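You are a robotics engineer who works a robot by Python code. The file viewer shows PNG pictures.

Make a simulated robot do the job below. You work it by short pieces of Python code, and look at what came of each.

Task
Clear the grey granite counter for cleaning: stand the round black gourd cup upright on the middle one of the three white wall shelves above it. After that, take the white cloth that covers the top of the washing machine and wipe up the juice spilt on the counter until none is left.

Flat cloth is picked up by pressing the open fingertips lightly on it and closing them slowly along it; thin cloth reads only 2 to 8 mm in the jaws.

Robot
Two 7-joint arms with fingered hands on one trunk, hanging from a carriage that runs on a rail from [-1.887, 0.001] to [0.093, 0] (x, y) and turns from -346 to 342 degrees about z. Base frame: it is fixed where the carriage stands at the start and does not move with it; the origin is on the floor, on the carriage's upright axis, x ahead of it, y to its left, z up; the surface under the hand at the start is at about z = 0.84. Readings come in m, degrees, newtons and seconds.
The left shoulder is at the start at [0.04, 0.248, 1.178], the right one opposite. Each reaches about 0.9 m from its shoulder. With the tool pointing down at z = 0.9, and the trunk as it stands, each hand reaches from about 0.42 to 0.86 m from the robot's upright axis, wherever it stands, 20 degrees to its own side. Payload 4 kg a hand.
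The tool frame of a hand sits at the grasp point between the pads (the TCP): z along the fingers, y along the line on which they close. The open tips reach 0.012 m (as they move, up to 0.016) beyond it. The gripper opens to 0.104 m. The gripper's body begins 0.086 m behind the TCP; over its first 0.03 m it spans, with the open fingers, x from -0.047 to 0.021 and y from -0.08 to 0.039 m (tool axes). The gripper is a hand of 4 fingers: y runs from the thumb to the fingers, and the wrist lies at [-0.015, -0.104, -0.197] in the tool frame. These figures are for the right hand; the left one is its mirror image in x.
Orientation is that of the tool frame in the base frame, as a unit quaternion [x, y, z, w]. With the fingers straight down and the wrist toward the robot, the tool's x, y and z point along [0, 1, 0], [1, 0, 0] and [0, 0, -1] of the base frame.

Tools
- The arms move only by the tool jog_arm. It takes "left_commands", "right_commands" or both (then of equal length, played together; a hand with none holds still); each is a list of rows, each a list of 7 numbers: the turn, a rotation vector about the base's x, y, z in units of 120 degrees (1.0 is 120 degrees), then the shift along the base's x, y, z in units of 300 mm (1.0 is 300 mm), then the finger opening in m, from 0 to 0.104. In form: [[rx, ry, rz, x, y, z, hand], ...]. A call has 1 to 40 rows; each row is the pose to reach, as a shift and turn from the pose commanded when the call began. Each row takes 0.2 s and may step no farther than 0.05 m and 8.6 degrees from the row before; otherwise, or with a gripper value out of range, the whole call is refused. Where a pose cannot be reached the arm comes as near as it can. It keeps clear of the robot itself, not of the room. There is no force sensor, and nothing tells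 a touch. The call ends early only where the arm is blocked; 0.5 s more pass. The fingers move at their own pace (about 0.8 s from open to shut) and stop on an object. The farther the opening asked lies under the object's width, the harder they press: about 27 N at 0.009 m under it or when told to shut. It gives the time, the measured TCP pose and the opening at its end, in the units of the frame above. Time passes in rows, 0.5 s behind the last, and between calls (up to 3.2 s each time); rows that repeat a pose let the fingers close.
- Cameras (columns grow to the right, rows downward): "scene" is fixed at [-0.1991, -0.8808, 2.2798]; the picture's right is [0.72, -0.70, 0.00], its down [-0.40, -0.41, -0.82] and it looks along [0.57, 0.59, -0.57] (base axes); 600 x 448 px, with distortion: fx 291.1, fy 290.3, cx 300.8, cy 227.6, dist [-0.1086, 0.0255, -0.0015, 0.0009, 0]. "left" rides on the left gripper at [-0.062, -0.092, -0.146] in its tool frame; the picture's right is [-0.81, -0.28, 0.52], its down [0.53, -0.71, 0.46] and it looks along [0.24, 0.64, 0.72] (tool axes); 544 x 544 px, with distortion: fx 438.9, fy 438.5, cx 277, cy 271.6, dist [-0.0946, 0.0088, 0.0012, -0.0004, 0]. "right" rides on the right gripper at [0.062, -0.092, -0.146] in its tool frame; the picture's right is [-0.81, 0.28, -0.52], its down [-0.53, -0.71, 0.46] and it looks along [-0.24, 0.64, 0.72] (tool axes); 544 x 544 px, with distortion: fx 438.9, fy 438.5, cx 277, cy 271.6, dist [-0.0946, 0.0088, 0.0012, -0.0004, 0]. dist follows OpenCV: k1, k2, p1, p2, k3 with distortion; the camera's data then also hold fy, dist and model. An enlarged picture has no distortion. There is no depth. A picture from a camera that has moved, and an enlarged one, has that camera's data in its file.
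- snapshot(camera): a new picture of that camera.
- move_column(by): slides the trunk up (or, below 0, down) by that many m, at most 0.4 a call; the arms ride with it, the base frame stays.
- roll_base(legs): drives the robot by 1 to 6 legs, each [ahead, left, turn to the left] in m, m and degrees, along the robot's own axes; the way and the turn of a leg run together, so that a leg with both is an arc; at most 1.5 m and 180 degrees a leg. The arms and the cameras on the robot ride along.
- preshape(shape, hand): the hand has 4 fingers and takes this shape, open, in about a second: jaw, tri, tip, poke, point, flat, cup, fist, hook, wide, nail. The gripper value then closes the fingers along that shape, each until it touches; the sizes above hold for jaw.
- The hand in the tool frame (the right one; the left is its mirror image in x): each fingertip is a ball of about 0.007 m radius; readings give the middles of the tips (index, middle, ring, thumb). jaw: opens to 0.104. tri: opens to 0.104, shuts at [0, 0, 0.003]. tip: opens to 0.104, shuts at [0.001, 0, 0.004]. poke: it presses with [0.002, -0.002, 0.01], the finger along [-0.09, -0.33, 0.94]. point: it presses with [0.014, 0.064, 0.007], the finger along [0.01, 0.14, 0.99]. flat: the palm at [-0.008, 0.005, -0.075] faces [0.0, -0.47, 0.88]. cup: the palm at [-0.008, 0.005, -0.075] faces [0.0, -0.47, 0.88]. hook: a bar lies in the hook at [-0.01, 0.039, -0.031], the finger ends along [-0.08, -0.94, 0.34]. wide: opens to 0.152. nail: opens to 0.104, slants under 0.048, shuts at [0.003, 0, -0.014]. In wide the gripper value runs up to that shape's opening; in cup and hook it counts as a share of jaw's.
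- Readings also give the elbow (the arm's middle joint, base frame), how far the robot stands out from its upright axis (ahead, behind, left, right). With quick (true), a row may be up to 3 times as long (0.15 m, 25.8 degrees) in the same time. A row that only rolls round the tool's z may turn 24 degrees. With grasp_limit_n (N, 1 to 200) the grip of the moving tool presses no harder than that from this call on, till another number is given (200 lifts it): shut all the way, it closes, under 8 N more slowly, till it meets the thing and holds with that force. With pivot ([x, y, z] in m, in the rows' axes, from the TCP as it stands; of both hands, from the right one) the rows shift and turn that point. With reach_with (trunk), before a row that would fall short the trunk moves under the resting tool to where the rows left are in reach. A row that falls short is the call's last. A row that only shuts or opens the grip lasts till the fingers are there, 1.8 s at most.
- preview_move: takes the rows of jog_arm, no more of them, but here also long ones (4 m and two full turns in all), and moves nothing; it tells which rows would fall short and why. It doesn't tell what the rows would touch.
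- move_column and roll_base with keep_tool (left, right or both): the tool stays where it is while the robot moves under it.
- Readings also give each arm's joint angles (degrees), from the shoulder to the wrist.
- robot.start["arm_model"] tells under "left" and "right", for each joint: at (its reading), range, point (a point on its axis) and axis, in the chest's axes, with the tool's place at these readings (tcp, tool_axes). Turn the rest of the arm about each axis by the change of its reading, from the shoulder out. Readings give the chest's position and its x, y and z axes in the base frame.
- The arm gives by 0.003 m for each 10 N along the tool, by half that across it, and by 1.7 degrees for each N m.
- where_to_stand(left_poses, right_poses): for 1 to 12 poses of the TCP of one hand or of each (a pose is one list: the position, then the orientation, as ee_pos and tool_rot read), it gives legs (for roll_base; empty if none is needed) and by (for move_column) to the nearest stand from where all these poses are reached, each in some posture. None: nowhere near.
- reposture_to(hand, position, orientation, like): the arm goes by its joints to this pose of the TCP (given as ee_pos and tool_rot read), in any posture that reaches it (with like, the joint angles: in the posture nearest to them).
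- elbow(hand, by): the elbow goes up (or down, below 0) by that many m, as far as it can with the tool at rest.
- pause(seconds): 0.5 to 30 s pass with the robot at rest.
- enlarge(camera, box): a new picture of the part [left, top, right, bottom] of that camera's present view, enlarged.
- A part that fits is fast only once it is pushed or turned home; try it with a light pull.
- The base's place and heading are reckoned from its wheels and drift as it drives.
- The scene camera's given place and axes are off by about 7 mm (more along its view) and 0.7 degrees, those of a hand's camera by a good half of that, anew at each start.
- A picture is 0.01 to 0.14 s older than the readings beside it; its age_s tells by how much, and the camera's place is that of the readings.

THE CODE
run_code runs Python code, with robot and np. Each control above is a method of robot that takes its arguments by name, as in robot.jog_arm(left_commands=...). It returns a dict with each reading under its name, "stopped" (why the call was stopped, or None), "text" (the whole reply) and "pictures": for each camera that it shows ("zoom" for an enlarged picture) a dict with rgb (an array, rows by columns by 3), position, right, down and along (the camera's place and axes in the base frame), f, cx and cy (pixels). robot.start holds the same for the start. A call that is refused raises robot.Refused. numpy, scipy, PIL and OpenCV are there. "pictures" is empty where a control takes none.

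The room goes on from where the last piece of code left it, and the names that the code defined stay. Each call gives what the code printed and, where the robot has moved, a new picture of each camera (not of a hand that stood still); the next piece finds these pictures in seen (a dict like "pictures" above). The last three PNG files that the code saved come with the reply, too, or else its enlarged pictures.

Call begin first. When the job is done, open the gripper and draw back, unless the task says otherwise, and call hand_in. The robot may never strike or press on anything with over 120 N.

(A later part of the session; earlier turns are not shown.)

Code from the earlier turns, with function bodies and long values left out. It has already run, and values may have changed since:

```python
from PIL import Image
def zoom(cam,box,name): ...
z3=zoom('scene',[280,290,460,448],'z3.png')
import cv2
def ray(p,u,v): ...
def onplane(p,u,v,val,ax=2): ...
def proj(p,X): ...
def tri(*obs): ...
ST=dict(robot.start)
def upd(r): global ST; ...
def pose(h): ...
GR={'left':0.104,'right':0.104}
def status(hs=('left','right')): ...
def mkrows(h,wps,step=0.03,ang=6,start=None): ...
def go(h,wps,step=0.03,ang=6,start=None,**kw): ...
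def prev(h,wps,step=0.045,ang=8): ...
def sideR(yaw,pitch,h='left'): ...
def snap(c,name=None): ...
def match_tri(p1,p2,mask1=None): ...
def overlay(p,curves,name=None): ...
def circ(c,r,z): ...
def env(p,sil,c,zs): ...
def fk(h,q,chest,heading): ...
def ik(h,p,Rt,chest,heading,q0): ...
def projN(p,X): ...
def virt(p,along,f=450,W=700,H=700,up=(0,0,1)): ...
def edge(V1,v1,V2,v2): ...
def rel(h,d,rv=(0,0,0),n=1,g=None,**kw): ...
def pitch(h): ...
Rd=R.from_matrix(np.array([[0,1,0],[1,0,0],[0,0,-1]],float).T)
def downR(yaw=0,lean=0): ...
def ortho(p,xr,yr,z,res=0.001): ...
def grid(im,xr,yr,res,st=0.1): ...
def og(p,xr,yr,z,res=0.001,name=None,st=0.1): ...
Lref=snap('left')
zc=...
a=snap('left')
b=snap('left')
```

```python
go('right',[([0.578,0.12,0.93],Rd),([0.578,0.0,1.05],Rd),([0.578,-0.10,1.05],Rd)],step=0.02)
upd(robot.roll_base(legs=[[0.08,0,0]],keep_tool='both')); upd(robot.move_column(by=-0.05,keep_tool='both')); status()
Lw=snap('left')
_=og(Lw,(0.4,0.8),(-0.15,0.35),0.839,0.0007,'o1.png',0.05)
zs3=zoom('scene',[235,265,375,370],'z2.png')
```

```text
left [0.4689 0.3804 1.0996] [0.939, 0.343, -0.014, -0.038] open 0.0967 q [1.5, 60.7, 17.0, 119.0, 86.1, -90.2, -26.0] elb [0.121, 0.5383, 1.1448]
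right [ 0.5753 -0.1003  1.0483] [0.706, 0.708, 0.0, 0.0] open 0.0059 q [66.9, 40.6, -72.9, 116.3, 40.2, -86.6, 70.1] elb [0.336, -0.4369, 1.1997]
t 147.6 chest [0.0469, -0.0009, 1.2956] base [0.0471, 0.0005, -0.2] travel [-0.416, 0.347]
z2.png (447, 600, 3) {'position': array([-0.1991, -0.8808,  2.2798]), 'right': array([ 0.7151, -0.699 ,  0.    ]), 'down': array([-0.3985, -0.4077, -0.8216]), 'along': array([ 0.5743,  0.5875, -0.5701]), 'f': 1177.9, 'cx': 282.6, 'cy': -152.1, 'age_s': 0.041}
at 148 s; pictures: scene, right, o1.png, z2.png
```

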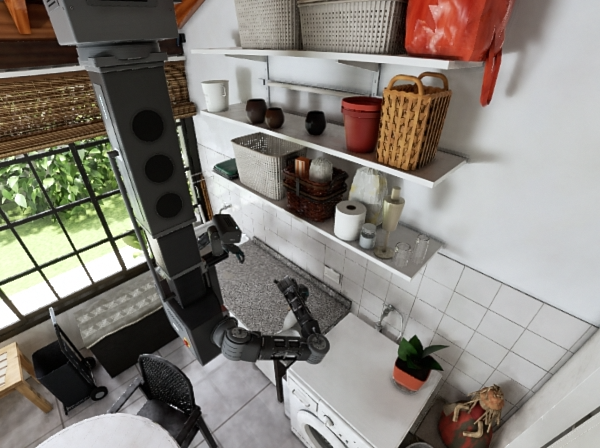

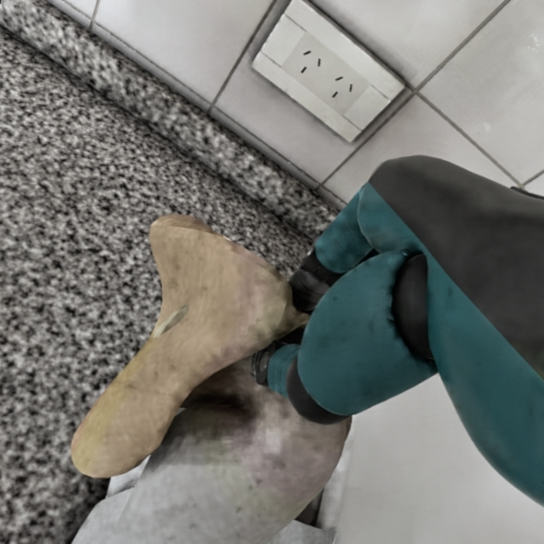

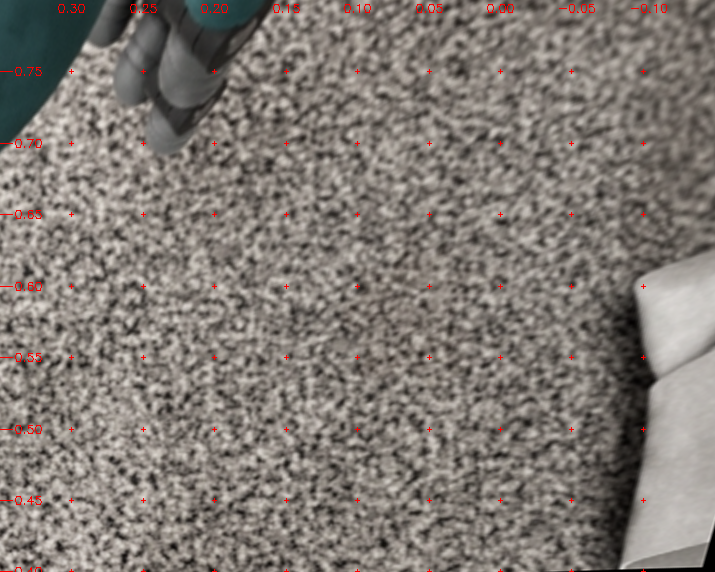

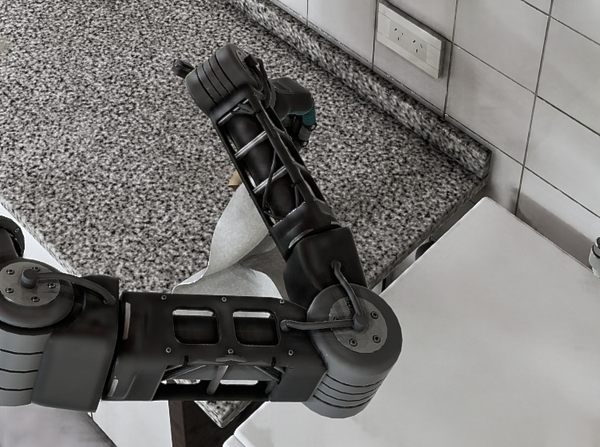

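```python
def chroma(p,xr,yr,res=0.001,sig=5,gain=900):
    im=ortho(p,xr,yr,0.839,res).astype(np.float32)
    b=cv2.GaussianBlur(im,(0,0),sig)
    c=(b[...,0]-b[...,2])/(b.sum(-1)/3+1)
    ok=im.sum(-1)>0
    c=c-np.median(c[ok])
    v=np.clip(100+gain*c,0,255).astype(np.uint8)
    return grid(np.dstack([v]*3),xr,yr,res,0.05),c
xr,yr=(0.42,0.74),(-0.12,0.28)
m1,c1=chroma(Lref,xr,yr);m2,c2=chroma(Lw,xr,yr)
print(c1.max(),c2[100:220,150:300].max())
Image.fromarray(np.hstack([m1,m2])).save('o1.png')
u=proj(Lw,[0.578,0.06,0.839])
zq=zoom('left',[int(u[0]-80),int(u[1]-80),int(u[0]+80),int(u[1]+80)],'z1.png')
```

```text
0.6559557 0.035061687
z1.png (544, 544, 3) {'position': array([0.3697, 0.4016, 1.2523]), 'right': array([-0.8244, -0.2805, -0.4917]), 'down': array([-0.0748,  0.915 , -0.3965]), 'along': array([ 0.5611, -0.2901, -0.7752]), 'f': 1408.0, 'cx': -68.3, 'cy': 713.1, 'age_s': 0.027}
at 150 s; pictures: o1.png, z1.png
```

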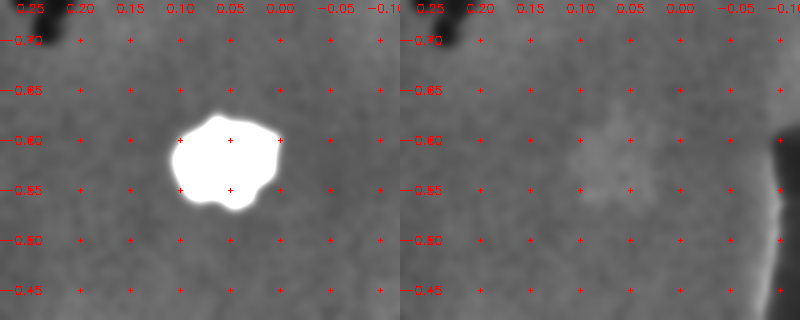

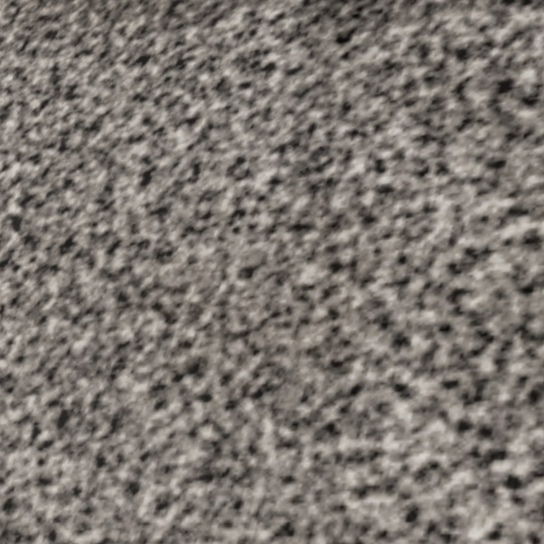

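```python
go('right',[([0.578,-0.06,0.93],Rd),([0.55,-0.04,0.87],Rd)],step=0.015); status(['right'])
Z=0.852
cur=pose('right')
def chain(pts,step=0.008):
    global cur
    for P in pts:
        go('right',[(P,Rd)],step=step,start=cur); cur=(np.array(P,float),Rd)
        print(P,pose('right')[0],ST['right_opening'])
chain([[0.548,-0.035,Z]],step=0.004)
chain([[0.548,0.15,Z],[0.578,0.15,Z],[0.578,-0.01,Z],[0.608,-0.01,Z],[0.608,0.16,Z]])
status(['right'])
a=snap('left','a1.png')
```

```text
right [ 0.5521 -0.0391  0.8701] [0.706, 0.708, -0.001, 0.0] open 0.0059 q [53.3, 29.6, -84.9, 103.3, 19.6, -76.0, 80.3] elb [0.3291, -0.382, 1.1172]
t 155.7 chest [0.0474, 0.0005, 1.294] base [0.0471, 0.0005, -0.2] travel [-0.416, 0.347]
[0.548, -0.035, 0.852] [ 0.5481 -0.0371  0.8551] 0.0059
[0.548, 0.15, 0.852] [0.5491 0.1491 0.8541] 0.0059
[0.578, 0.15, 0.852] [0.5771 0.1497 0.8538] 0.0059
[0.578, -0.01, 0.852] [ 0.5784 -0.0079  0.8543] 0.0059
[0.608, -0.01, 0.852] [ 0.6075 -0.0101  0.8545] 0.0059
[0.608, 0.16, 0.852] [0.6083 0.1584 0.8538] 0.0059
right [0.6083 0.1584 0.8538] [0.71, 0.704, 0.0, 0.001] open 0.0059 q [55.7, -9.2, -83.9, 57.9, 18.6, -70.5, 77.4] elb [0.3503, -0.1677, 1.119]
t 173.8 chest [0.0476, 0.0004, 1.2942] base [0.0471, 0.0005, -0.2] travel [-0.416, 0.347]
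at 174 s; pictures: scene, right, a1.png
```

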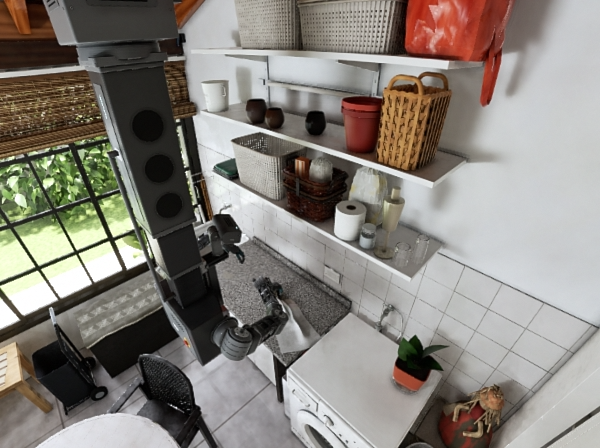

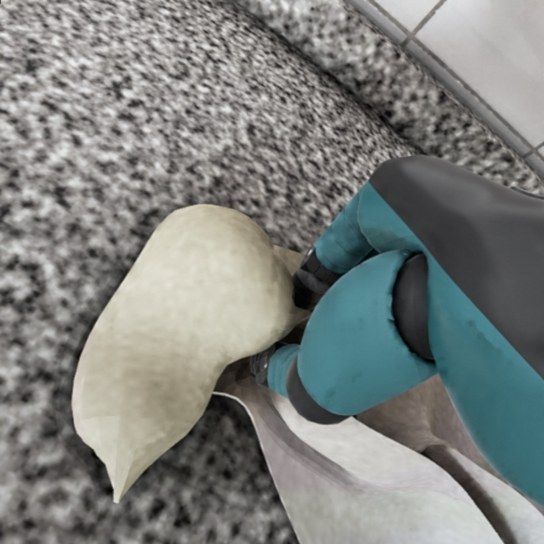

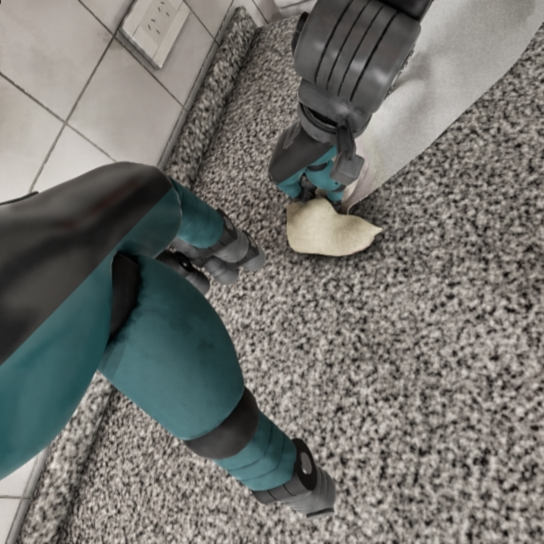

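```python
go('right',[([0.60,0.13,0.93],Rd),([0.578,0.0,1.05],Rd),([0.578,-0.11,1.05],Rd)],step=0.02); status(['right'])
Lw2=snap('left')
m3,c3=chroma(Lw2,xr,yr)
print(c3[100:220,150:300].max(),c3[120:200,180:260].mean(),c2[120:200,180:260].mean())
Image.fromarray(np.hstack([m2,m3])).save('o1.png')
_=og(Lw2,(0.4,0.8),(-0.15,0.35),0.839,0.0007,'o2.png',0.05)
```

```text
right [ 0.5769 -0.109   1.0481] [0.706, 0.709, 0.002, 0.001] open 0.0058 q [65.1, 41.8, -70.7, 116.9, 39.7, -86.5, 68.5] elb [0.333, -0.4435, 1.1923]
t 180.4 chest [0.0482, 0.0013, 1.2925] base [0.0471, 0.0005, -0.2] travel [-0.416, 0.347]
0.010624342 0.001458624 0.01747243
at 180 s; pictures: scene, right, o1.png, o2.png
```

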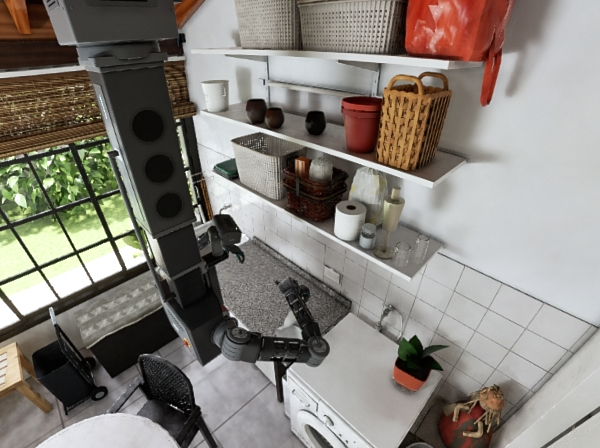

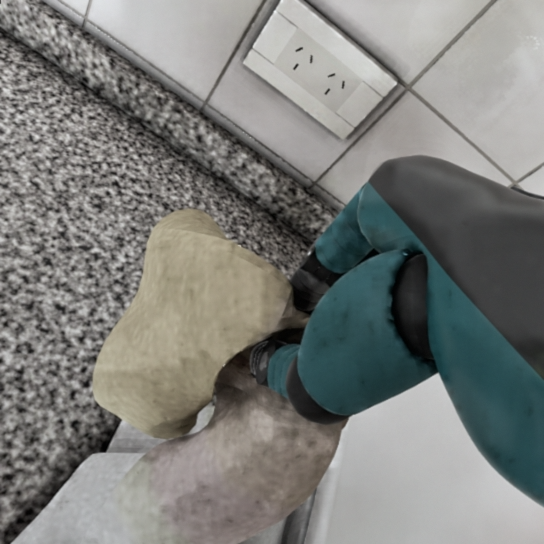

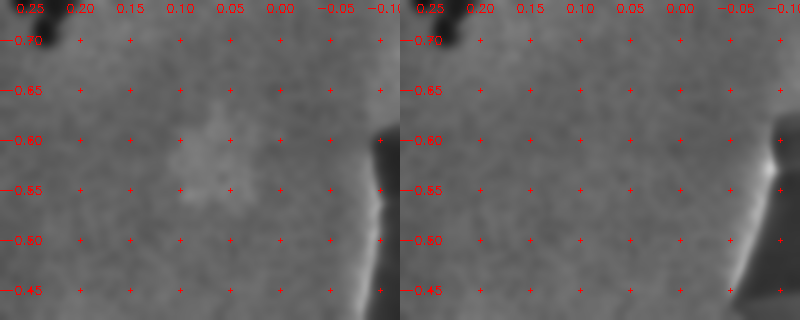

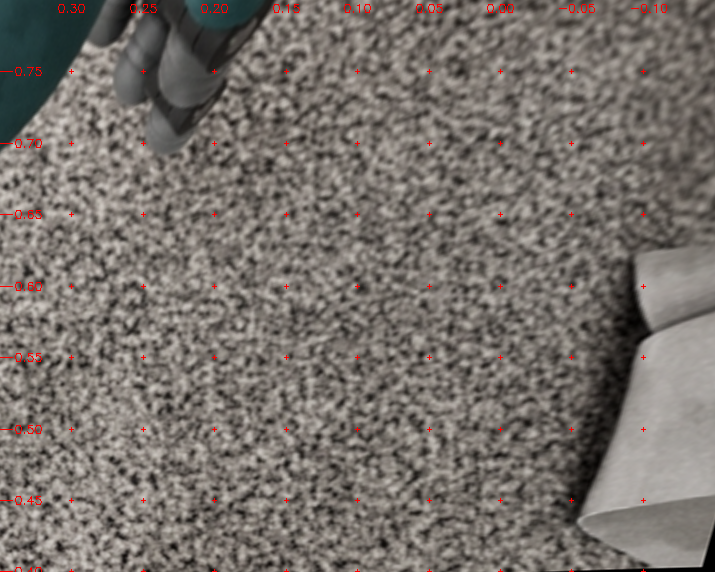

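```python
go('right',[([0.60,-0.06,0.93],Rd),([0.625,-0.04,0.87],Rd)],step=0.015)
cur=pose('right')
chain([[0.625,-0.035,Z]],step=0.004)
chain([[0.625,0.135,Z],[0.533,0.135,Z],[0.533,-0.005,Z],[0.563,-0.005,Z],[0.563,0.135,Z],[0.593,0.135,Z],[0.593,0.0,Z],[0.578,0.0,Z],[0.578,0.15,Z]],step=0.01)
rel('right',[0,0,0.02],n=3)
upd(robot.roll_base(legs=[[0,0,50]],keep_tool='right')); status()
prev('right',[([0.55,0.33,0.875],downR(10)),([0.50,0.48,0.87],downR(20)),([0.50,0.62,0.852],downR(20))])
```

```text
[0.625, -0.035, 0.852] [ 0.6258 -0.0337  0.8538] 0.0059
[0.625, 0.135, 0.852] [0.625  0.1355 0.854 ] 0.0059
[0.533, 0.135, 0.852] [0.5353 0.1365 0.8539] 0.0058
[0.533, -0.005, 0.852] [ 0.532  -0.0037  0.8543] 0.0058
[0.563, -0.005, 0.852] [ 0.5624 -0.0035  0.853 ] 0.0058
[0.563, 0.135, 0.852] [0.5645 0.1346 0.8544] 0.0058
[0.593, 0.135, 0.852] [0.5933 0.1356 0.8534] 0.0058
[0.593, 0.0, 0.852] [0.593  0.0005 0.8535] 0.0058
[0.578, 0.0, 0.852] [0.5793 0.001  0.8529] 0.0058
[0.578, 0.15, 0.852] [0.5783 0.1493 0.8529] 0.0058
left [0.025  0.5678 1.0989] [0.705, 0.708, -0.029, -0.028] open 0.0967 q [1.5, 60.7, 17.0, 119.0, 86.1, -90.2, -26.1] elb [-0.3154, 0.3997, 1.1448]
right [0.5771 0.1515 0.8737] [0.709, 0.706, -0.001, 0.0] open 0.0058 q [44.9, 59.8, -77.0, 117.0, 23.3, -90.5, 112.7] elb [0.5559, -0.1899, 1.1659]
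t 218.8 chest [0.0472, -0.0002, 1.2947] base [0.0483, 0.0023, 50.4] travel [-0.417, 0.346]
right hand would fall short: row 11, 12, 13 (row 11: the arm is stretched; short by 0.009 m and 0.0 degrees; no clear posture reaches the last pose from here; with reach_with the robot looks for a place from which the rows are in reach)
right fingertips at the last pose, as now bent (base frame): [[0.512, 0.625, 0.847], [0.514, 0.613, 0.848], [0.516, 0.596, 0.851], [0.499, 0.619, 0.851]]
at 219 s; pictures: scene, right, left
```

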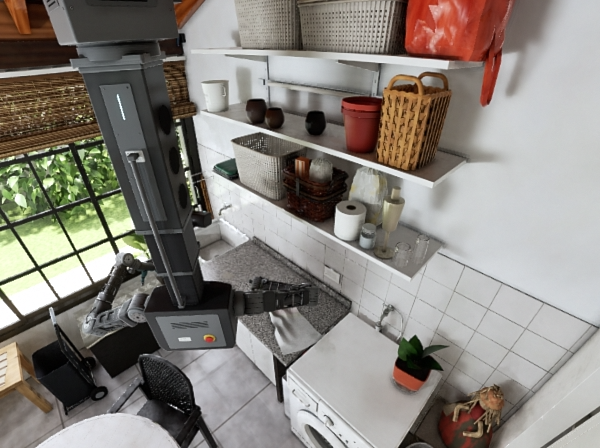

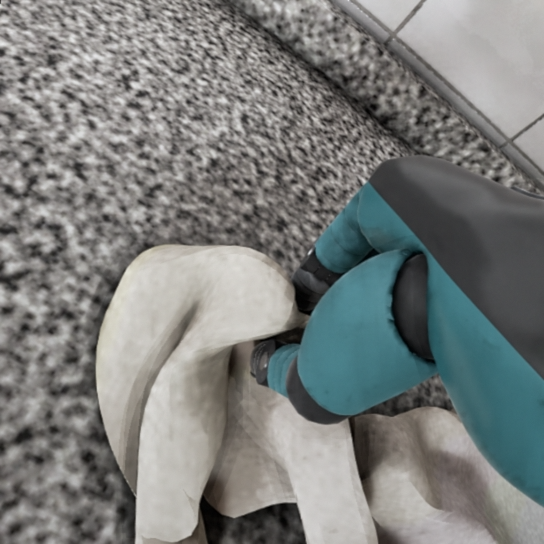

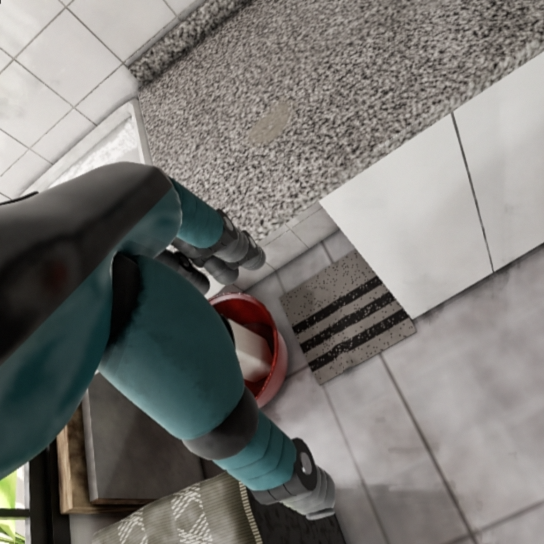

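```python
Pb=snap('left')
R40=downR(40)
r=prev('right',[([0.55,0.33,0.875],downR(20)),([0.50,0.48,0.87],R40),([0.50,0.585,0.852],R40),([0.52,0.585,0.852],R40)])
if 'every row' in r['text']:
    go('right',[([0.55,0.33,0.872],downR(20)),([0.50,0.47,0.868],R40)],step=0.012); status(['right'])
    cur=pose('right')
    for P in ([0.50,0.48,Z],[0.50,0.585,Z],[0.48,0.585,Z],[0.48,0.52,Z],[0.52,0.52,Z],[0.52,0.585,Z],[0.50,0.585,Z],[0.50,0.50,Z]):
        go('right',[(P,R40)],step=0.008,start=cur); cur=(np.array(P,float),R40); print(P,pose('right')[0],ST['right_opening'])
    go('right',[([0.51,0.48,0.92],R40),([0.53,0.33,1.05],downR(20))],step=0.02); status(['right'])
    Pa=snap('left')
    Image.fromarray(np.hstack([og(Pb,(0.38,0.62),(0.42,0.70),0.839,0.0006),og(Pa,(0.38,0.62),(0.42,0.70),0.839,0.0006)])).save('o1.png')
```

```text
right hand would fall short: row 12, 13 (row 12: the arm is stretched; short by 0.024 m and 0.0 degrees; the last pose is in reach with the trunk moved by -0.1 m; with reach_with the robot looks for a place from which the rows are in reach)
right fingertips at the last pose, as now bent (base frame): [[0.529, 0.594, 0.847], [0.535, 0.583, 0.848], [0.543, 0.567, 0.851], [0.519, 0.584, 0.851]]
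at 221 s; pictures: scene
```

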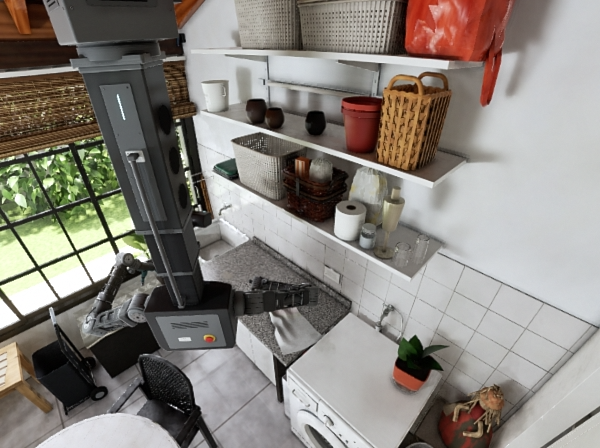

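```python
go('right',[([0.55,0.35,0.872],downR(20))],step=0.012)
upd(robot.roll_base(legs=[[0,0,22]],keep_tool='right')); status()
R40=downR(30)
Pb=snap('left')
r=prev('right',[([0.50,0.48,0.87],R40),([0.50,0.585,0.852],R40),([0.52,0.585,0.852],R40)])
if 'every row' in r['text']:
    go('right',[([0.50,0.47,0.868],R40)],step=0.012); status(['right'])
    cur=pose('right')
    for P in ([0.50,0.48,Z],[0.50,0.585,Z],[0.48,0.585,Z],[0.48,0.52,Z],[0.52,0.52,Z],[0.52,0.585,Z],[0.50,0.585,Z],[0.50,0.50,Z]):
        go('right',[(P,R40)],step=0.008,start=cur); cur=(np.array(P,float),R40); print(P,pose('right')[0],ST['right_opening'])
    go('right',[([0.51,0.48,0.92],R40),([0.55,0.36,1.03],downR(20))],step=0.02); status(['right'])
    Pa=snap('left')
    Image.fromarray(np.hstack([og(Pb,(0.38,0.62),(0.42,0.70),0.839,0.0006),og(Pa,(0.38,0.62),(0.42,0.70),0.839,0.0006)])).save('o1.png')
```

```text
left [-0.1836  0.519   1.0994] [0.558, 0.829, -0.035, -0.024] open 0.0967 q [1.5, 60.7, 17.0, 119.0, 86.2, -90.2, -26.0] elb [-0.4373, 0.2352, 1.148]
right [0.5524 0.3483 0.8696] [0.573, 0.82, 0.002, 0.0] open 0.0058 q [45.5, 63.9, -74.7, 110.3, 26.0, -82.4, 107.8] elb [0.6, -0.0054, 1.1796]
t 230.4 chest [0.0469, 0.0002, 1.2946] base [0.0481, 0.0019, 71.9] travel [-0.416, 0.347]
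every row is in reach
right fingertips at the last pose, as now bent (base frame): [[0.529, 0.593, 0.849], [0.533, 0.581, 0.85], [0.538, 0.565, 0.853], [0.517, 0.585, 0.853]]
right [0.5    0.4705 0.8702] [0.501, 0.865, 0.0, 0.002] open 0.0058 q [53.0, 44.7, -75.6, 92.2, 25.9, -80.7, 95.9] elb [0.5559, 0.0921, 1.1483]
t 233.2 chest [0.0477, 0.0006, 1.293] base [0.0481, 0.0019, 71.9] travel [-0.416, 0.347]
[0.5, 0.48, 0.852] [0.5004 0.4801 0.8527] 0.0058
[0.5, 0.585, 0.852] [0.4999 0.5854 0.8537] 0.0058
[0.48, 0.585, 0.852] [0.4806 0.5863 0.8536] 0.0056
[0.48, 0.52, 0.852] [0.48   0.5224 0.853 ] 0.0056
[0.52, 0.52, 0.852] [0.519  0.5207 0.8548] 0.0056
[0.52, 0.585, 0.852] [0.5196 0.5854 0.853 ] 0.0056
[0.5, 0.585, 0.852] [0.5012 0.5868 0.8536] 0.0056
[0.5, 0.5, 0.852] [0.4989 0.5024 0.8528] 0.0056
right [0.5504 0.3572 1.0283] [0.577, 0.817, 0.001, -0.001] open 0.0056 q [57.5, 68.9, -65.2, 120.8, 40.9, -97.5, 99.1] elb [0.615, -0.007, 1.227]
t 250.9 chest [0.0479, -0.0006, 1.2946] base [0.0481, 0.0019, 71.9] travel [-0.416, 0.347]
at 251 s; pictures: scene, right, left, o1.png
```

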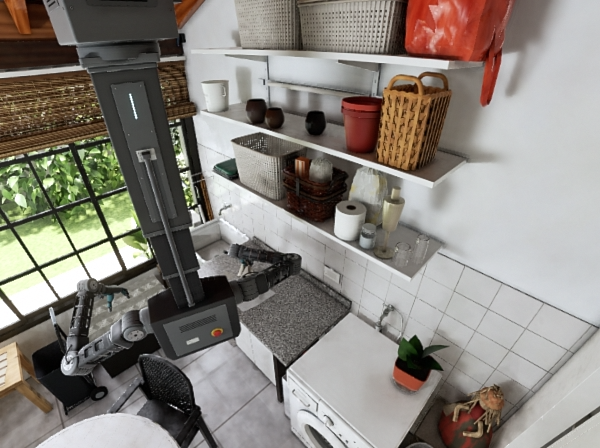

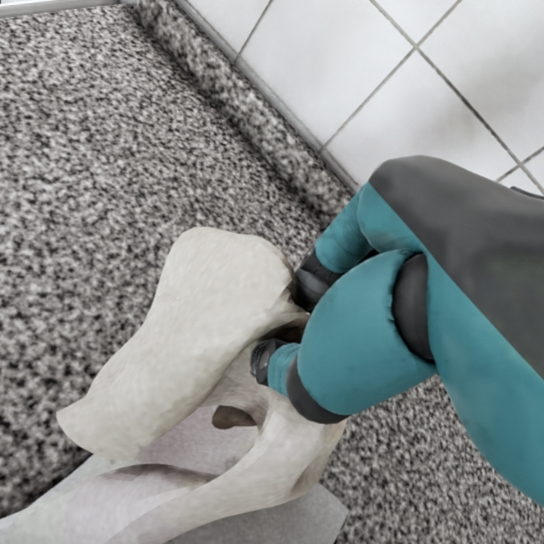

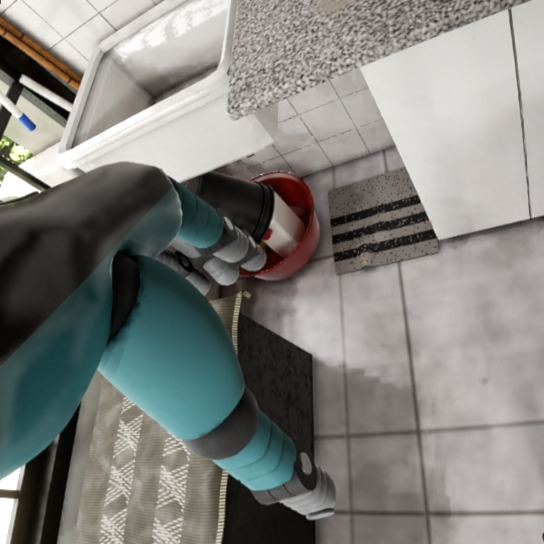

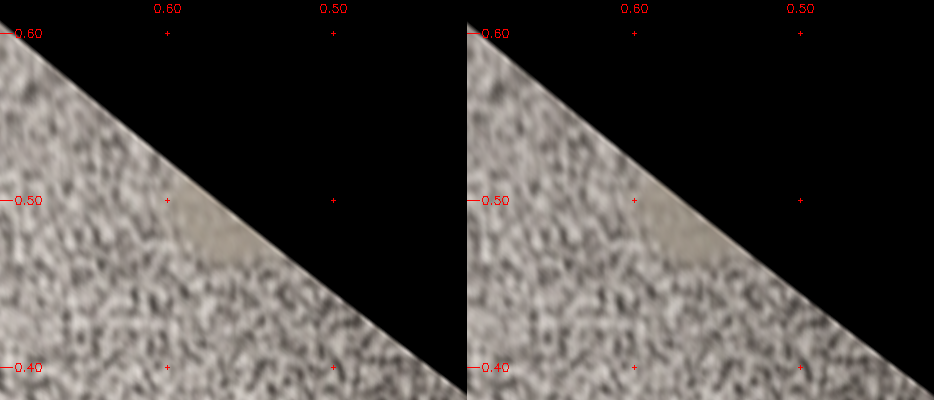

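```python
go('right',[([0.53,0.33,1.06],downR(20))],step=0.02)
upd(robot.roll_base(legs=[[0,0,-30]],keep_tool='right'))
go('right',[([0.52,0.12,1.08],downR(0))],step=0.015)
upd(robot.roll_base(legs=[[0,0,-ST['robot x, y, heading'][2]]],keep_tool='right')); status()
go('right',[([0.48,0.02,1.08],downR(0))],step=0.015); status(['right'])
zs3=zoom('scene',[215,255,375,375],'z2.png')
```

```text
left [0.474  0.3759 1.0998] [0.94, 0.338, -0.013, -0.038] open 0.0967 q [2.0, 61.0, 17.0, 119.0, 86.4, -90.4, -25.8] elb [0.1266, 0.5357, 1.1449]
right [0.5235 0.1184 1.0792] [0.711, 0.703, -0.003, 0.001] open 0.0056 q [81.4, 4.5, -84.8, 99.2, 45.2, -97.3, 89.4] elb [0.4107, -0.2465, 1.2448]
t 268.4 chest [0.0468, -0.001, 1.2908] base [0.0476, -0.0018, -0.8] travel [-0.413, 0.35]
right [0.4775 0.0189 1.0804] [0.708, 0.707, -0.001, 0.001] open 0.0056 q [79.4, 22.1, -83.6, 121.6, 45.5, -100.7, 92.0] elb [0.3913, -0.345, 1.2375]
t 270.4 chest [0.048, -0.0, 1.2915] base [0.0476, -0.0018, -0.8] travel [-0.413, 0.35]
z2.png (447, 600, 3) {'position': array([-0.1991, -0.8808,  2.2798]), 'right': array([ 0.7151, -0.699 ,  0.    ]), 'down': array([-0.3985, -0.4077, -0.8216]), 'along': array([ 0.5743,  0.5875, -0.5701]), 'f': 1028.2, 'cx': 322.0, 'cy': -97.4, 'age_s': 0.02}
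at 270 s; pictures: scene, right, left, z2.png
```

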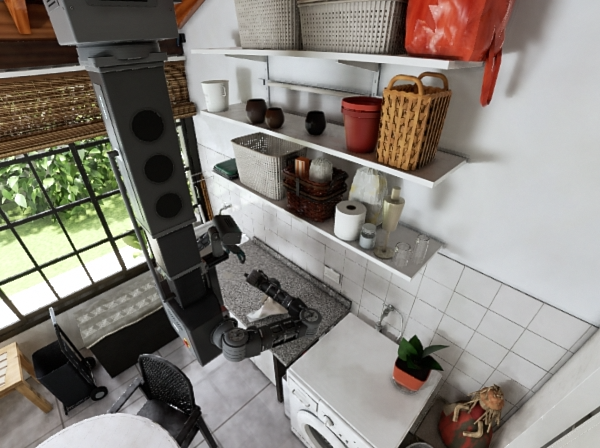

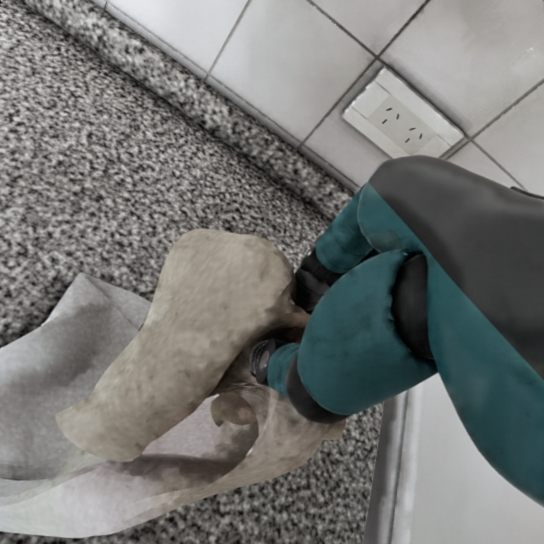

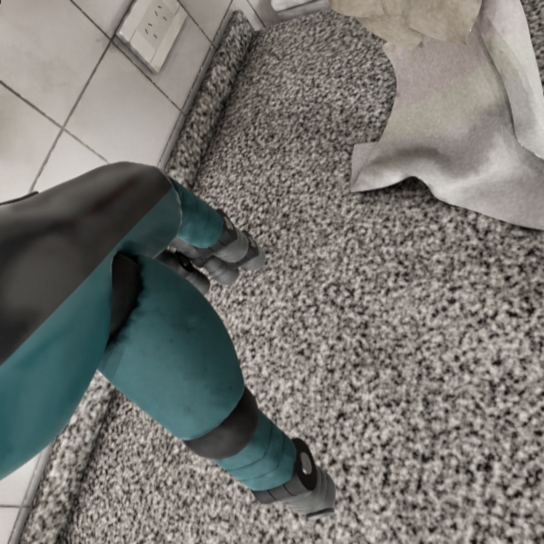

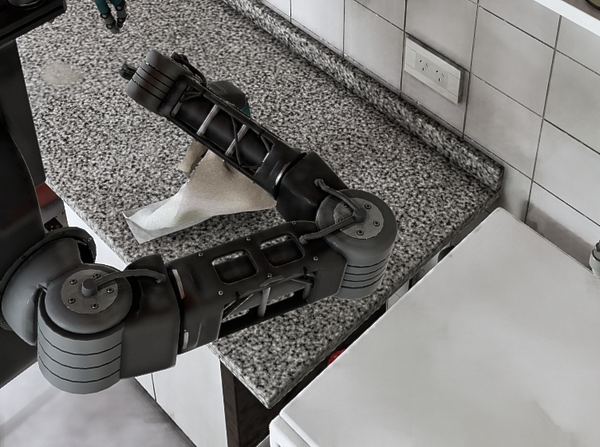

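```python
go('right',[([0.46,-0.03,1.08],downR(0))],step=0.015)
upd(robot.move_column(by=0.33,keep_tool='left')); status()
prev('right',[([0.445,-0.40,1.42],Rd),([0.445,-0.78,1.42],downR(-10)),([0.445,-0.76,1.33],downR(-10)),([0.445,-0.58,1.08],Rd),([0.445,-0.38,0.89],Rd)],step=0.06)
print('plant',onplane(z3,385,262,0.865),onplane(z3,352,240,0.87))
zs3=zoom('scene',[215,245,415,395],'z2.png')
```

```text
left [0.4736 0.3759 1.0995] [0.94, 0.338, -0.014, -0.038] open 0.0967 q [-8.8, 40.3, -2.0, 92.8, 66.0, -61.3, -55.1] elb [0.0812, 0.4551, 1.3768]
right [ 0.4615 -0.0307  1.4093] [0.708, 0.707, -0.001, 0.001] open 0.0056 q [77.9, 31.5, -83.3, 130.4, 45.0, -100.0, 91.5] elb [0.3699, -0.3937, 1.5681]
t 279.3 chest [0.048, 0.0001, 1.6269] base [0.0476, -0.0018, -0.8] travel [-0.748, 0.015]
right hand would fall short: row 4, 5 (row 4: joint 4 at its end (1 is at the shoulder); short by 0.045 m and 0.0 degrees; another posture of the arm reaches the last pose; with reach_with the robot looks for a place from which the rows are in reach)
right fingertips at the last pose, as now bent (base frame): [[0.457, -0.378, 0.886], [0.455, -0.39, 0.886], [0.451, -0.407, 0.89], [0.442, -0.379, 0.89]]
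plant [ 0.6321 -0.7628  0.865 ] [ 0.6211 -0.6992  0.87  ]
z2.png (447, 600, 3) {'position': array([-0.1991, -0.8808,  2.2798]), 'right': array([ 0.7151, -0.699 ,  0.    ]), 'down': array([-0.3985, -0.4077, -0.8216]), 'along': array([ 0.5743,  0.5875, -0.5701]), 'f': 813.2, 'cx': 257.8, 'cy': -48.9, 'age_s': 0.048}
at 279 s; pictures: scene, right, z2.png
```

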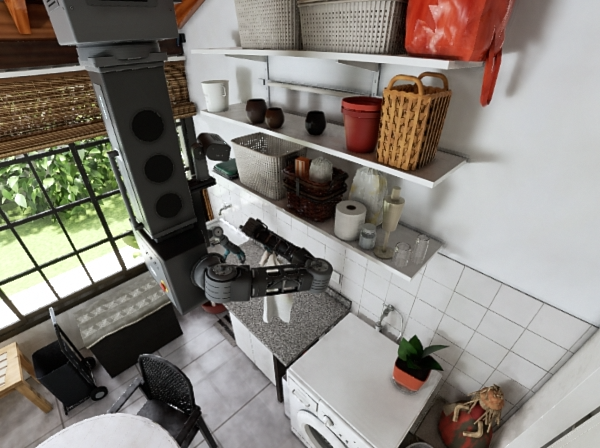

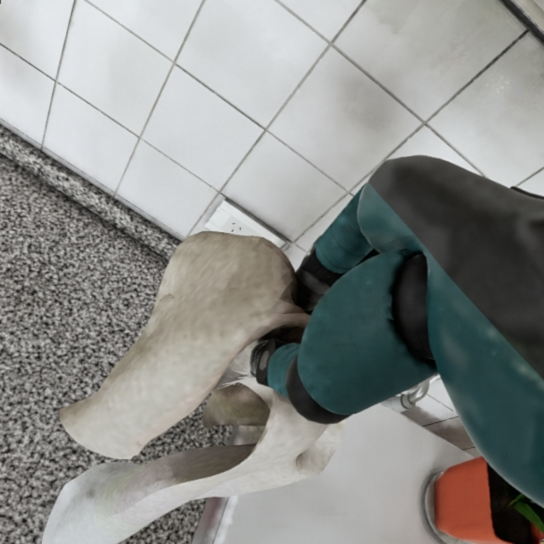

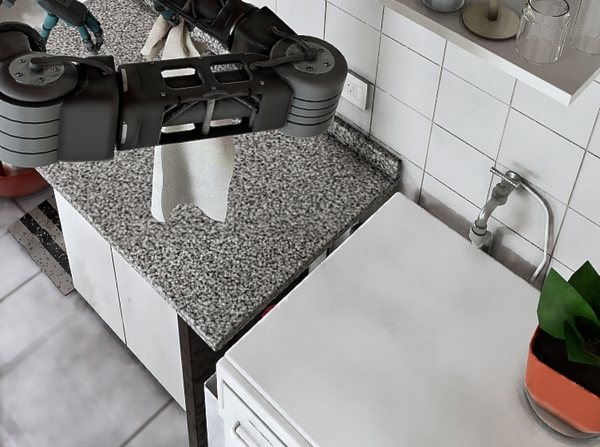

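```python
upd(robot.roll_base(legs=[[-0.09,0,0]],keep_tool='both')); status()
r=prev('right',[([0.445,-0.40,1.42],Rd),([0.445,-0.78,1.42],downR(-15)),([0.445,-0.76,1.33],downR(-15)),([0.445,-0.58,1.08],Rd),([0.445,-0.38,0.89],Rd)],step=0.06)
```

```text
left [0.4742 0.3759 1.099 ] [0.94, 0.338, -0.014, -0.038] open 0.0967 q [11.2, 35.5, -9.9, 74.7, 64.3, -64.3, -59.0] elb [0.0838, 0.4334, 1.3738]
right [ 0.4626 -0.0301  1.4098] [0.707, 0.707, 0.003, 0.001] open 0.0056 q [78.6, 30.3, -82.1, 115.2, 45.0, -90.6, 81.0] elb [0.2852, -0.3891, 1.5728]
t 285.1 chest [-0.042, 0.001, 1.6271] base [-0.0427, 0.0019, -0.4] travel [-0.749, 0.014]
every row is in reach
right fingertips at the last pose, as now bent (base frame): [[0.457, -0.378, 0.886], [0.454, -0.39, 0.886], [0.45, -0.407, 0.89], [0.442, -0.378, 0.89]]
at 285 s; pictures: scene
```

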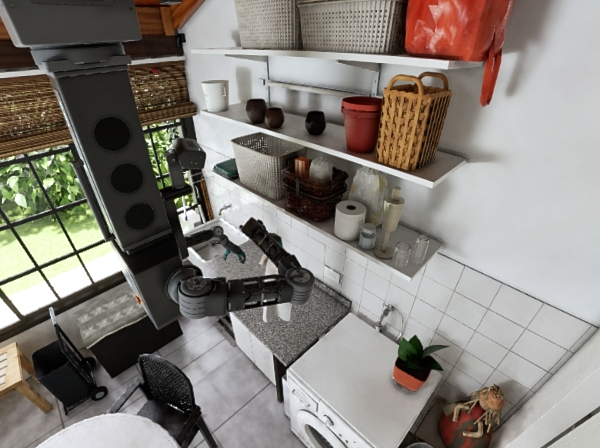

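```python
go('right',[([0.445,-0.40,1.425],Rd),([0.44,-0.58,1.425],downR(-5))],step=0.017); status(['right'])
zs3=zoom('scene',[270,270,470,420],'z1.png')
go('right',[([0.44,-0.78,1.425],downR(-12))],step=0.012); status(['right'])
upd(robot.pause(seconds=1))
zs3=zoom('scene',[280,290,480,440],'z2.png')
```

```text
right [ 0.4396 -0.5796  1.4244] [0.736, 0.676, 0.001, 0.001] open 0.0056 q [70.2, 97.8, -72.9, 101.1, 85.9, -50.4, 10.4] elb [-0.0184, -0.5728, 1.6369]
t 294.6 chest [-0.0413, 0.0008, 1.6255] base [-0.0428, 0.002, -0.4] travel [-0.749, 0.014]
z1.png (447, 600, 3) {'position': array([-0.1991, -0.8808,  2.2798]), 'right': array([ 0.7151, -0.699 ,  0.    ]), 'down': array([-0.3985, -0.4077, -0.8216]), 'along': array([ 0.5743,  0.5875, -0.5701]), 'f': 777.5, 'cx': 98.4, 'cy': -114.2, 'age_s': 0.043}
right [ 0.4396 -0.7779  1.4241] [0.777, 0.629, -0.003, -0.002] open 0.0056 q [70.9, 85.6, -69.6, 56.4, 100.9, -55.8, -21.9] elb [0.0465, -0.5732, 1.6237]
t 298.6 chest [-0.0422, 0.0008, 1.6293] base [-0.0428, 0.002, -0.4] travel [-0.749, 0.014]
z2.png (447, 600, 3) {'position': array([-0.1991, -0.8808,  2.2798]), 'right': array([ 0.7151, -0.699 ,  0.    ]), 'down': array([-0.3985, -0.4077, -0.8216]), 'along': array([ 0.5743,  0.5875, -0.5701]), 'f': 757.9, 'cx': 72.9, 'cy': -164.2, 'age_s': 0.033}
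at 300 s; pictures: scene, right, z1.png, z2.png
```

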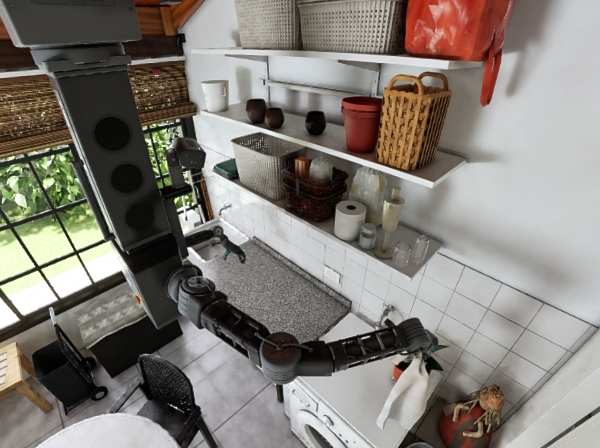

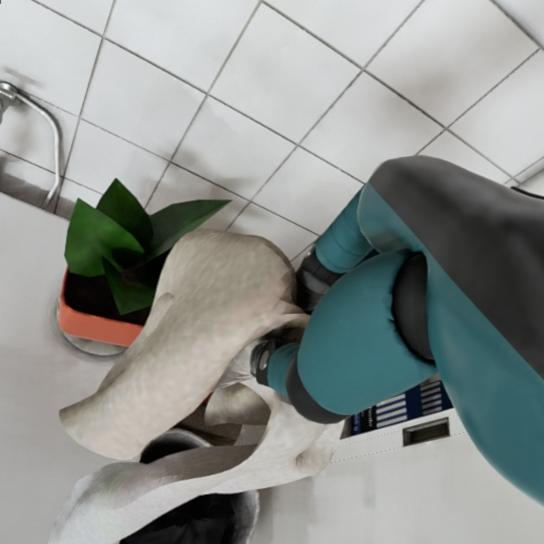

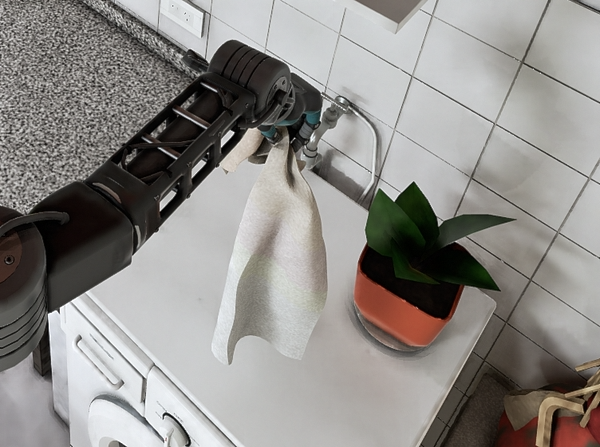

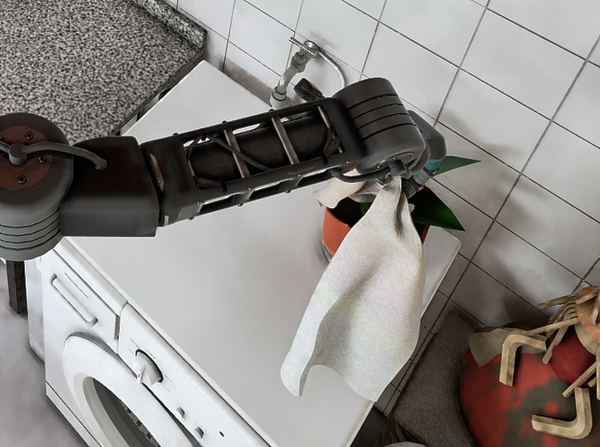

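```python
for uv in[(290,385),(378,400),(410,350)]: print(onplane(zs3,*uv,0.92))
print('washer right edge',onplane(zs3,460,243,0.865),onplane(zs3,352,440,0.865))
go('right',[([0.445,-0.785,1.37],downR(-12)),([0.445,-0.775,1.32],downR(-12))],step=0.01); status(['right'])
zs3=zoom('scene',[280,300,480,448],'z2.png')
```

```text
[ 0.373  -0.7736  0.92  ]
[ 0.4516 -0.8778  0.92  ]
[ 0.551  -0.8808  0.92  ]
washer right edge [ 0.8156 -0.8648  0.865 ] [ 0.4014 -0.8749  0.865 ]
right [ 0.4465 -0.776   1.3211] [0.777, 0.63, 0.003, 0.001] open 0.0056 q [58.4, 81.5, -72.4, 52.1, 112.5, -42.1, -28.6] elb [0.0644, -0.5647, 1.5934]
t 305.7 chest [-0.0422, 0.0007, 1.6293] base [-0.0428, 0.002, -0.4] travel [-0.751, 0.012]
z2.png (447, 600, 3) {'position': array([-0.1991, -0.8808,  2.2798]), 'right': array([ 0.7151, -0.699 ,  0.    ]), 'down': array([-0.3985, -0.4077, -0.8216]), 'along': array([ 0.5743,  0.5875, -0.5701]), 'f': 760.4, 'cx': 71.5, 'cy': -191.4, 'age_s': 0.034}
at 306 s; pictures: scene, right, z2.png
```

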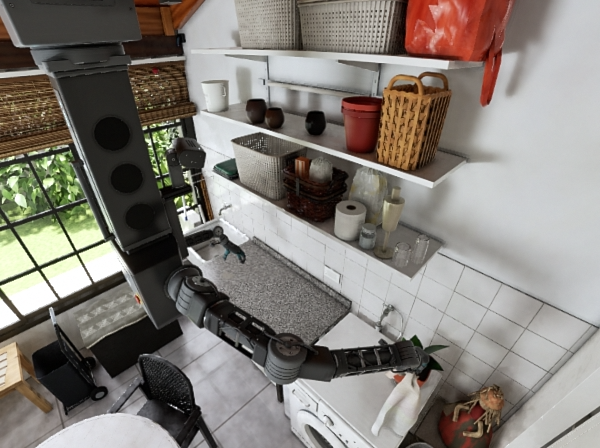

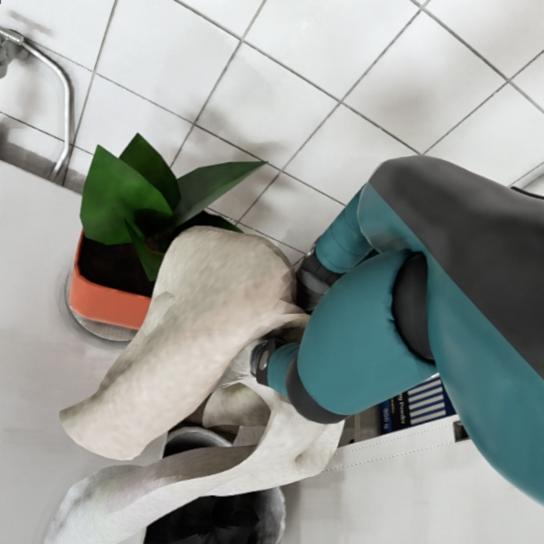

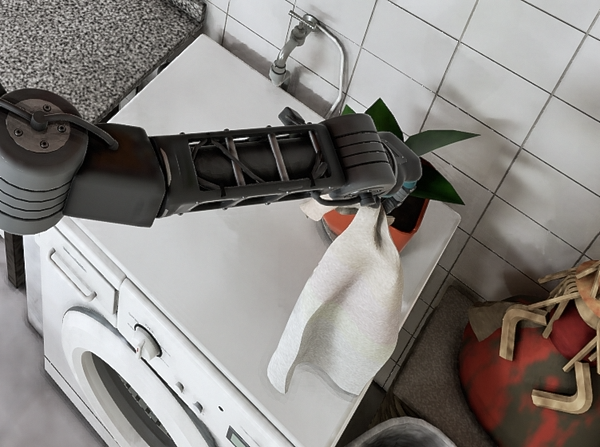

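```python
go('right',[([0.45,-0.68,1.24],downR(-8)),([0.45,-0.54,1.10],downR(-3))],step=0.012); status(['right'])
zs3=zoom('scene',[270,300,470,448],'z1.png')
go('right',[([0.447,-0.42,0.98],Rd),([0.445,-0.365,0.92],Rd)],step=0.01); status(['right'])
zs3=zoom('scene',[270,300,470,448],'z2.png')
```

```text
right [ 0.4492 -0.5403  1.1006] [0.729, 0.685, 0.0, -0.001] open 0.0056 q [41.6, 71.4, -83.5, 76.6, 57.2, -12.9, 33.4] elb [0.0812, -0.5493, 1.5346]
t 313.7 chest [-0.0405, 0.0004, 1.6309] base [-0.0428, 0.002, -0.4] travel [-0.751, 0.012]
z1.png (447, 600, 3) {'position': array([-0.1991, -0.8808,  2.2798]), 'right': array([ 0.7151, -0.699 ,  0.    ]), 'down': array([-0.3985, -0.4077, -0.8216]), 'along': array([ 0.5743,  0.5875, -0.5701]), 'f': 764.0, 'cx': 99.6, 'cy': -192.5, 'age_s': 0.035}
right [ 0.4445 -0.3654  0.919 ] [0.706, 0.708, 0.0, 0.0] open 0.0056 q [19.9, 36.4, -59.1, 53.3, 10.2, -13.4, 55.0] elb [0.1032, -0.42, 1.3737]
t 319.7 chest [-0.0424, -0.0002, 1.6295] base [-0.0428, 0.002, -0.4] travel [-0.751, 0.012]
z2.png (447, 600, 3) {'position': array([-0.1991, -0.8808,  2.2798]), 'right': array([ 0.7151, -0.699 ,  0.    ]), 'down': array([-0.3985, -0.4077, -0.8216]), 'along': array([ 0.5743,  0.5875, -0.5701]), 'f': 764.0, 'cx': 99.6, 'cy': -192.5, 'age_s': 0.025}
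at 320 s; pictures: scene, right, z1.png, z2.png
```

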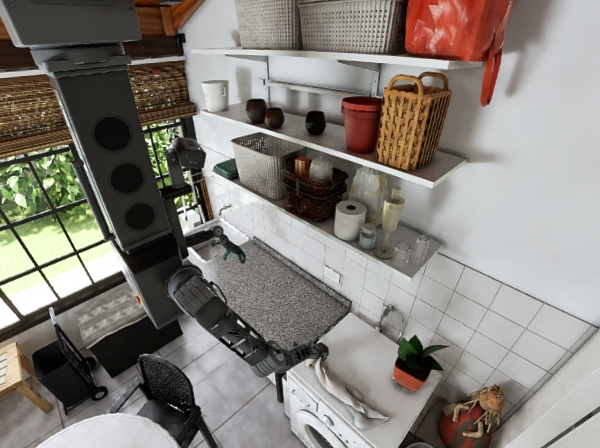

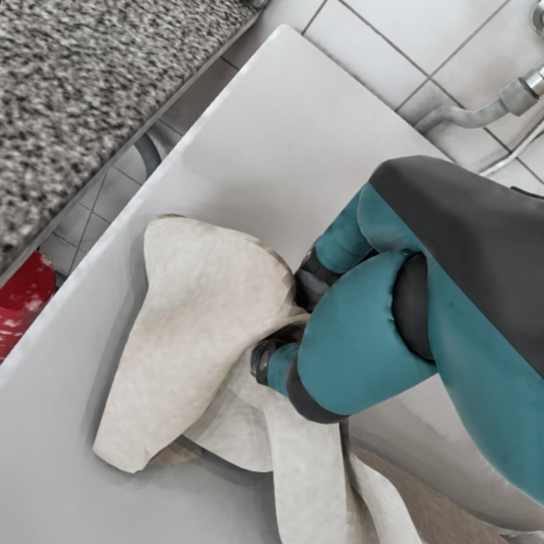

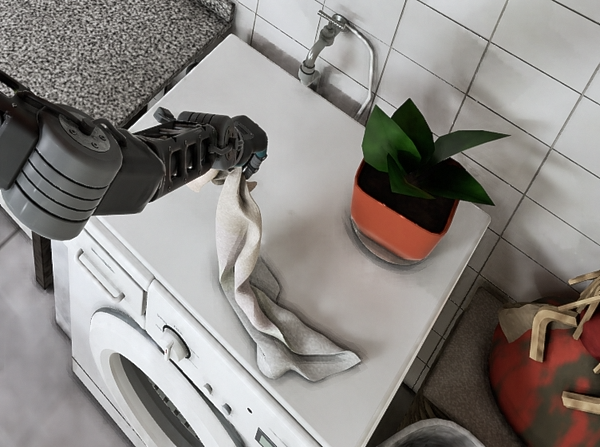

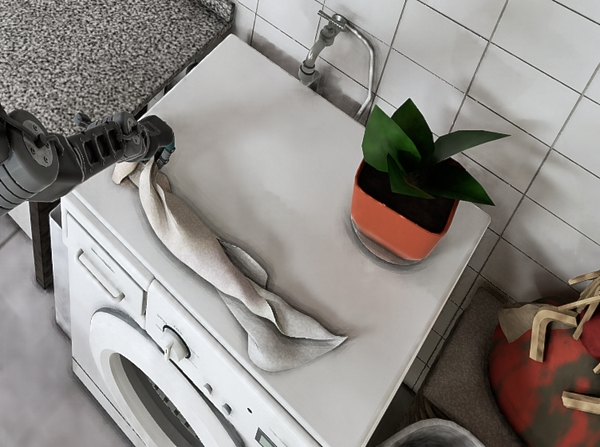

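```python
go('right',[([0.465,-0.37,0.895],Rd)],step=0.008)
upd(robot.jog_arm(right_commands=[[0,0,0,0,0,0,g] for g in (0.02,0.04,0.06,0.08,0.08)])); GR['right']=0.08
go('right',[([0.465,-0.37,0.96],Rd),([0.46,-0.36,1.15],Rd,0.10)],step=0.015); status(['right'])
zs3=zoom('scene',[270,300,470,448],'z2.png')
```

```text
right [ 0.4588 -0.3612  1.1509] [0.706, 0.708, 0.0, 0.0] open 0.0942 q [29.4, 66.4, -62.5, 101.8, 28.3, -39.5, 55.7] elb [0.0821, -0.5372, 1.5047]
t 329.8 chest [-0.0424, -0.0002, 1.6299] base [-0.0428, 0.002, -0.4] travel [-0.751, 0.012]
z2.png (447, 600, 3) {'position': array([-0.1991, -0.8808,  2.2798]), 'right': array([ 0.7151, -0.699 ,  0.    ]), 'down': array([-0.3985, -0.4077, -0.8216]), 'along': array([ 0.5743,  0.5875, -0.5701]), 'f': 764.0, 'cx': 99.6, 'cy': -192.5, 'age_s': 0.043}
at 330 s; pictures: scene, right, z2.png
```

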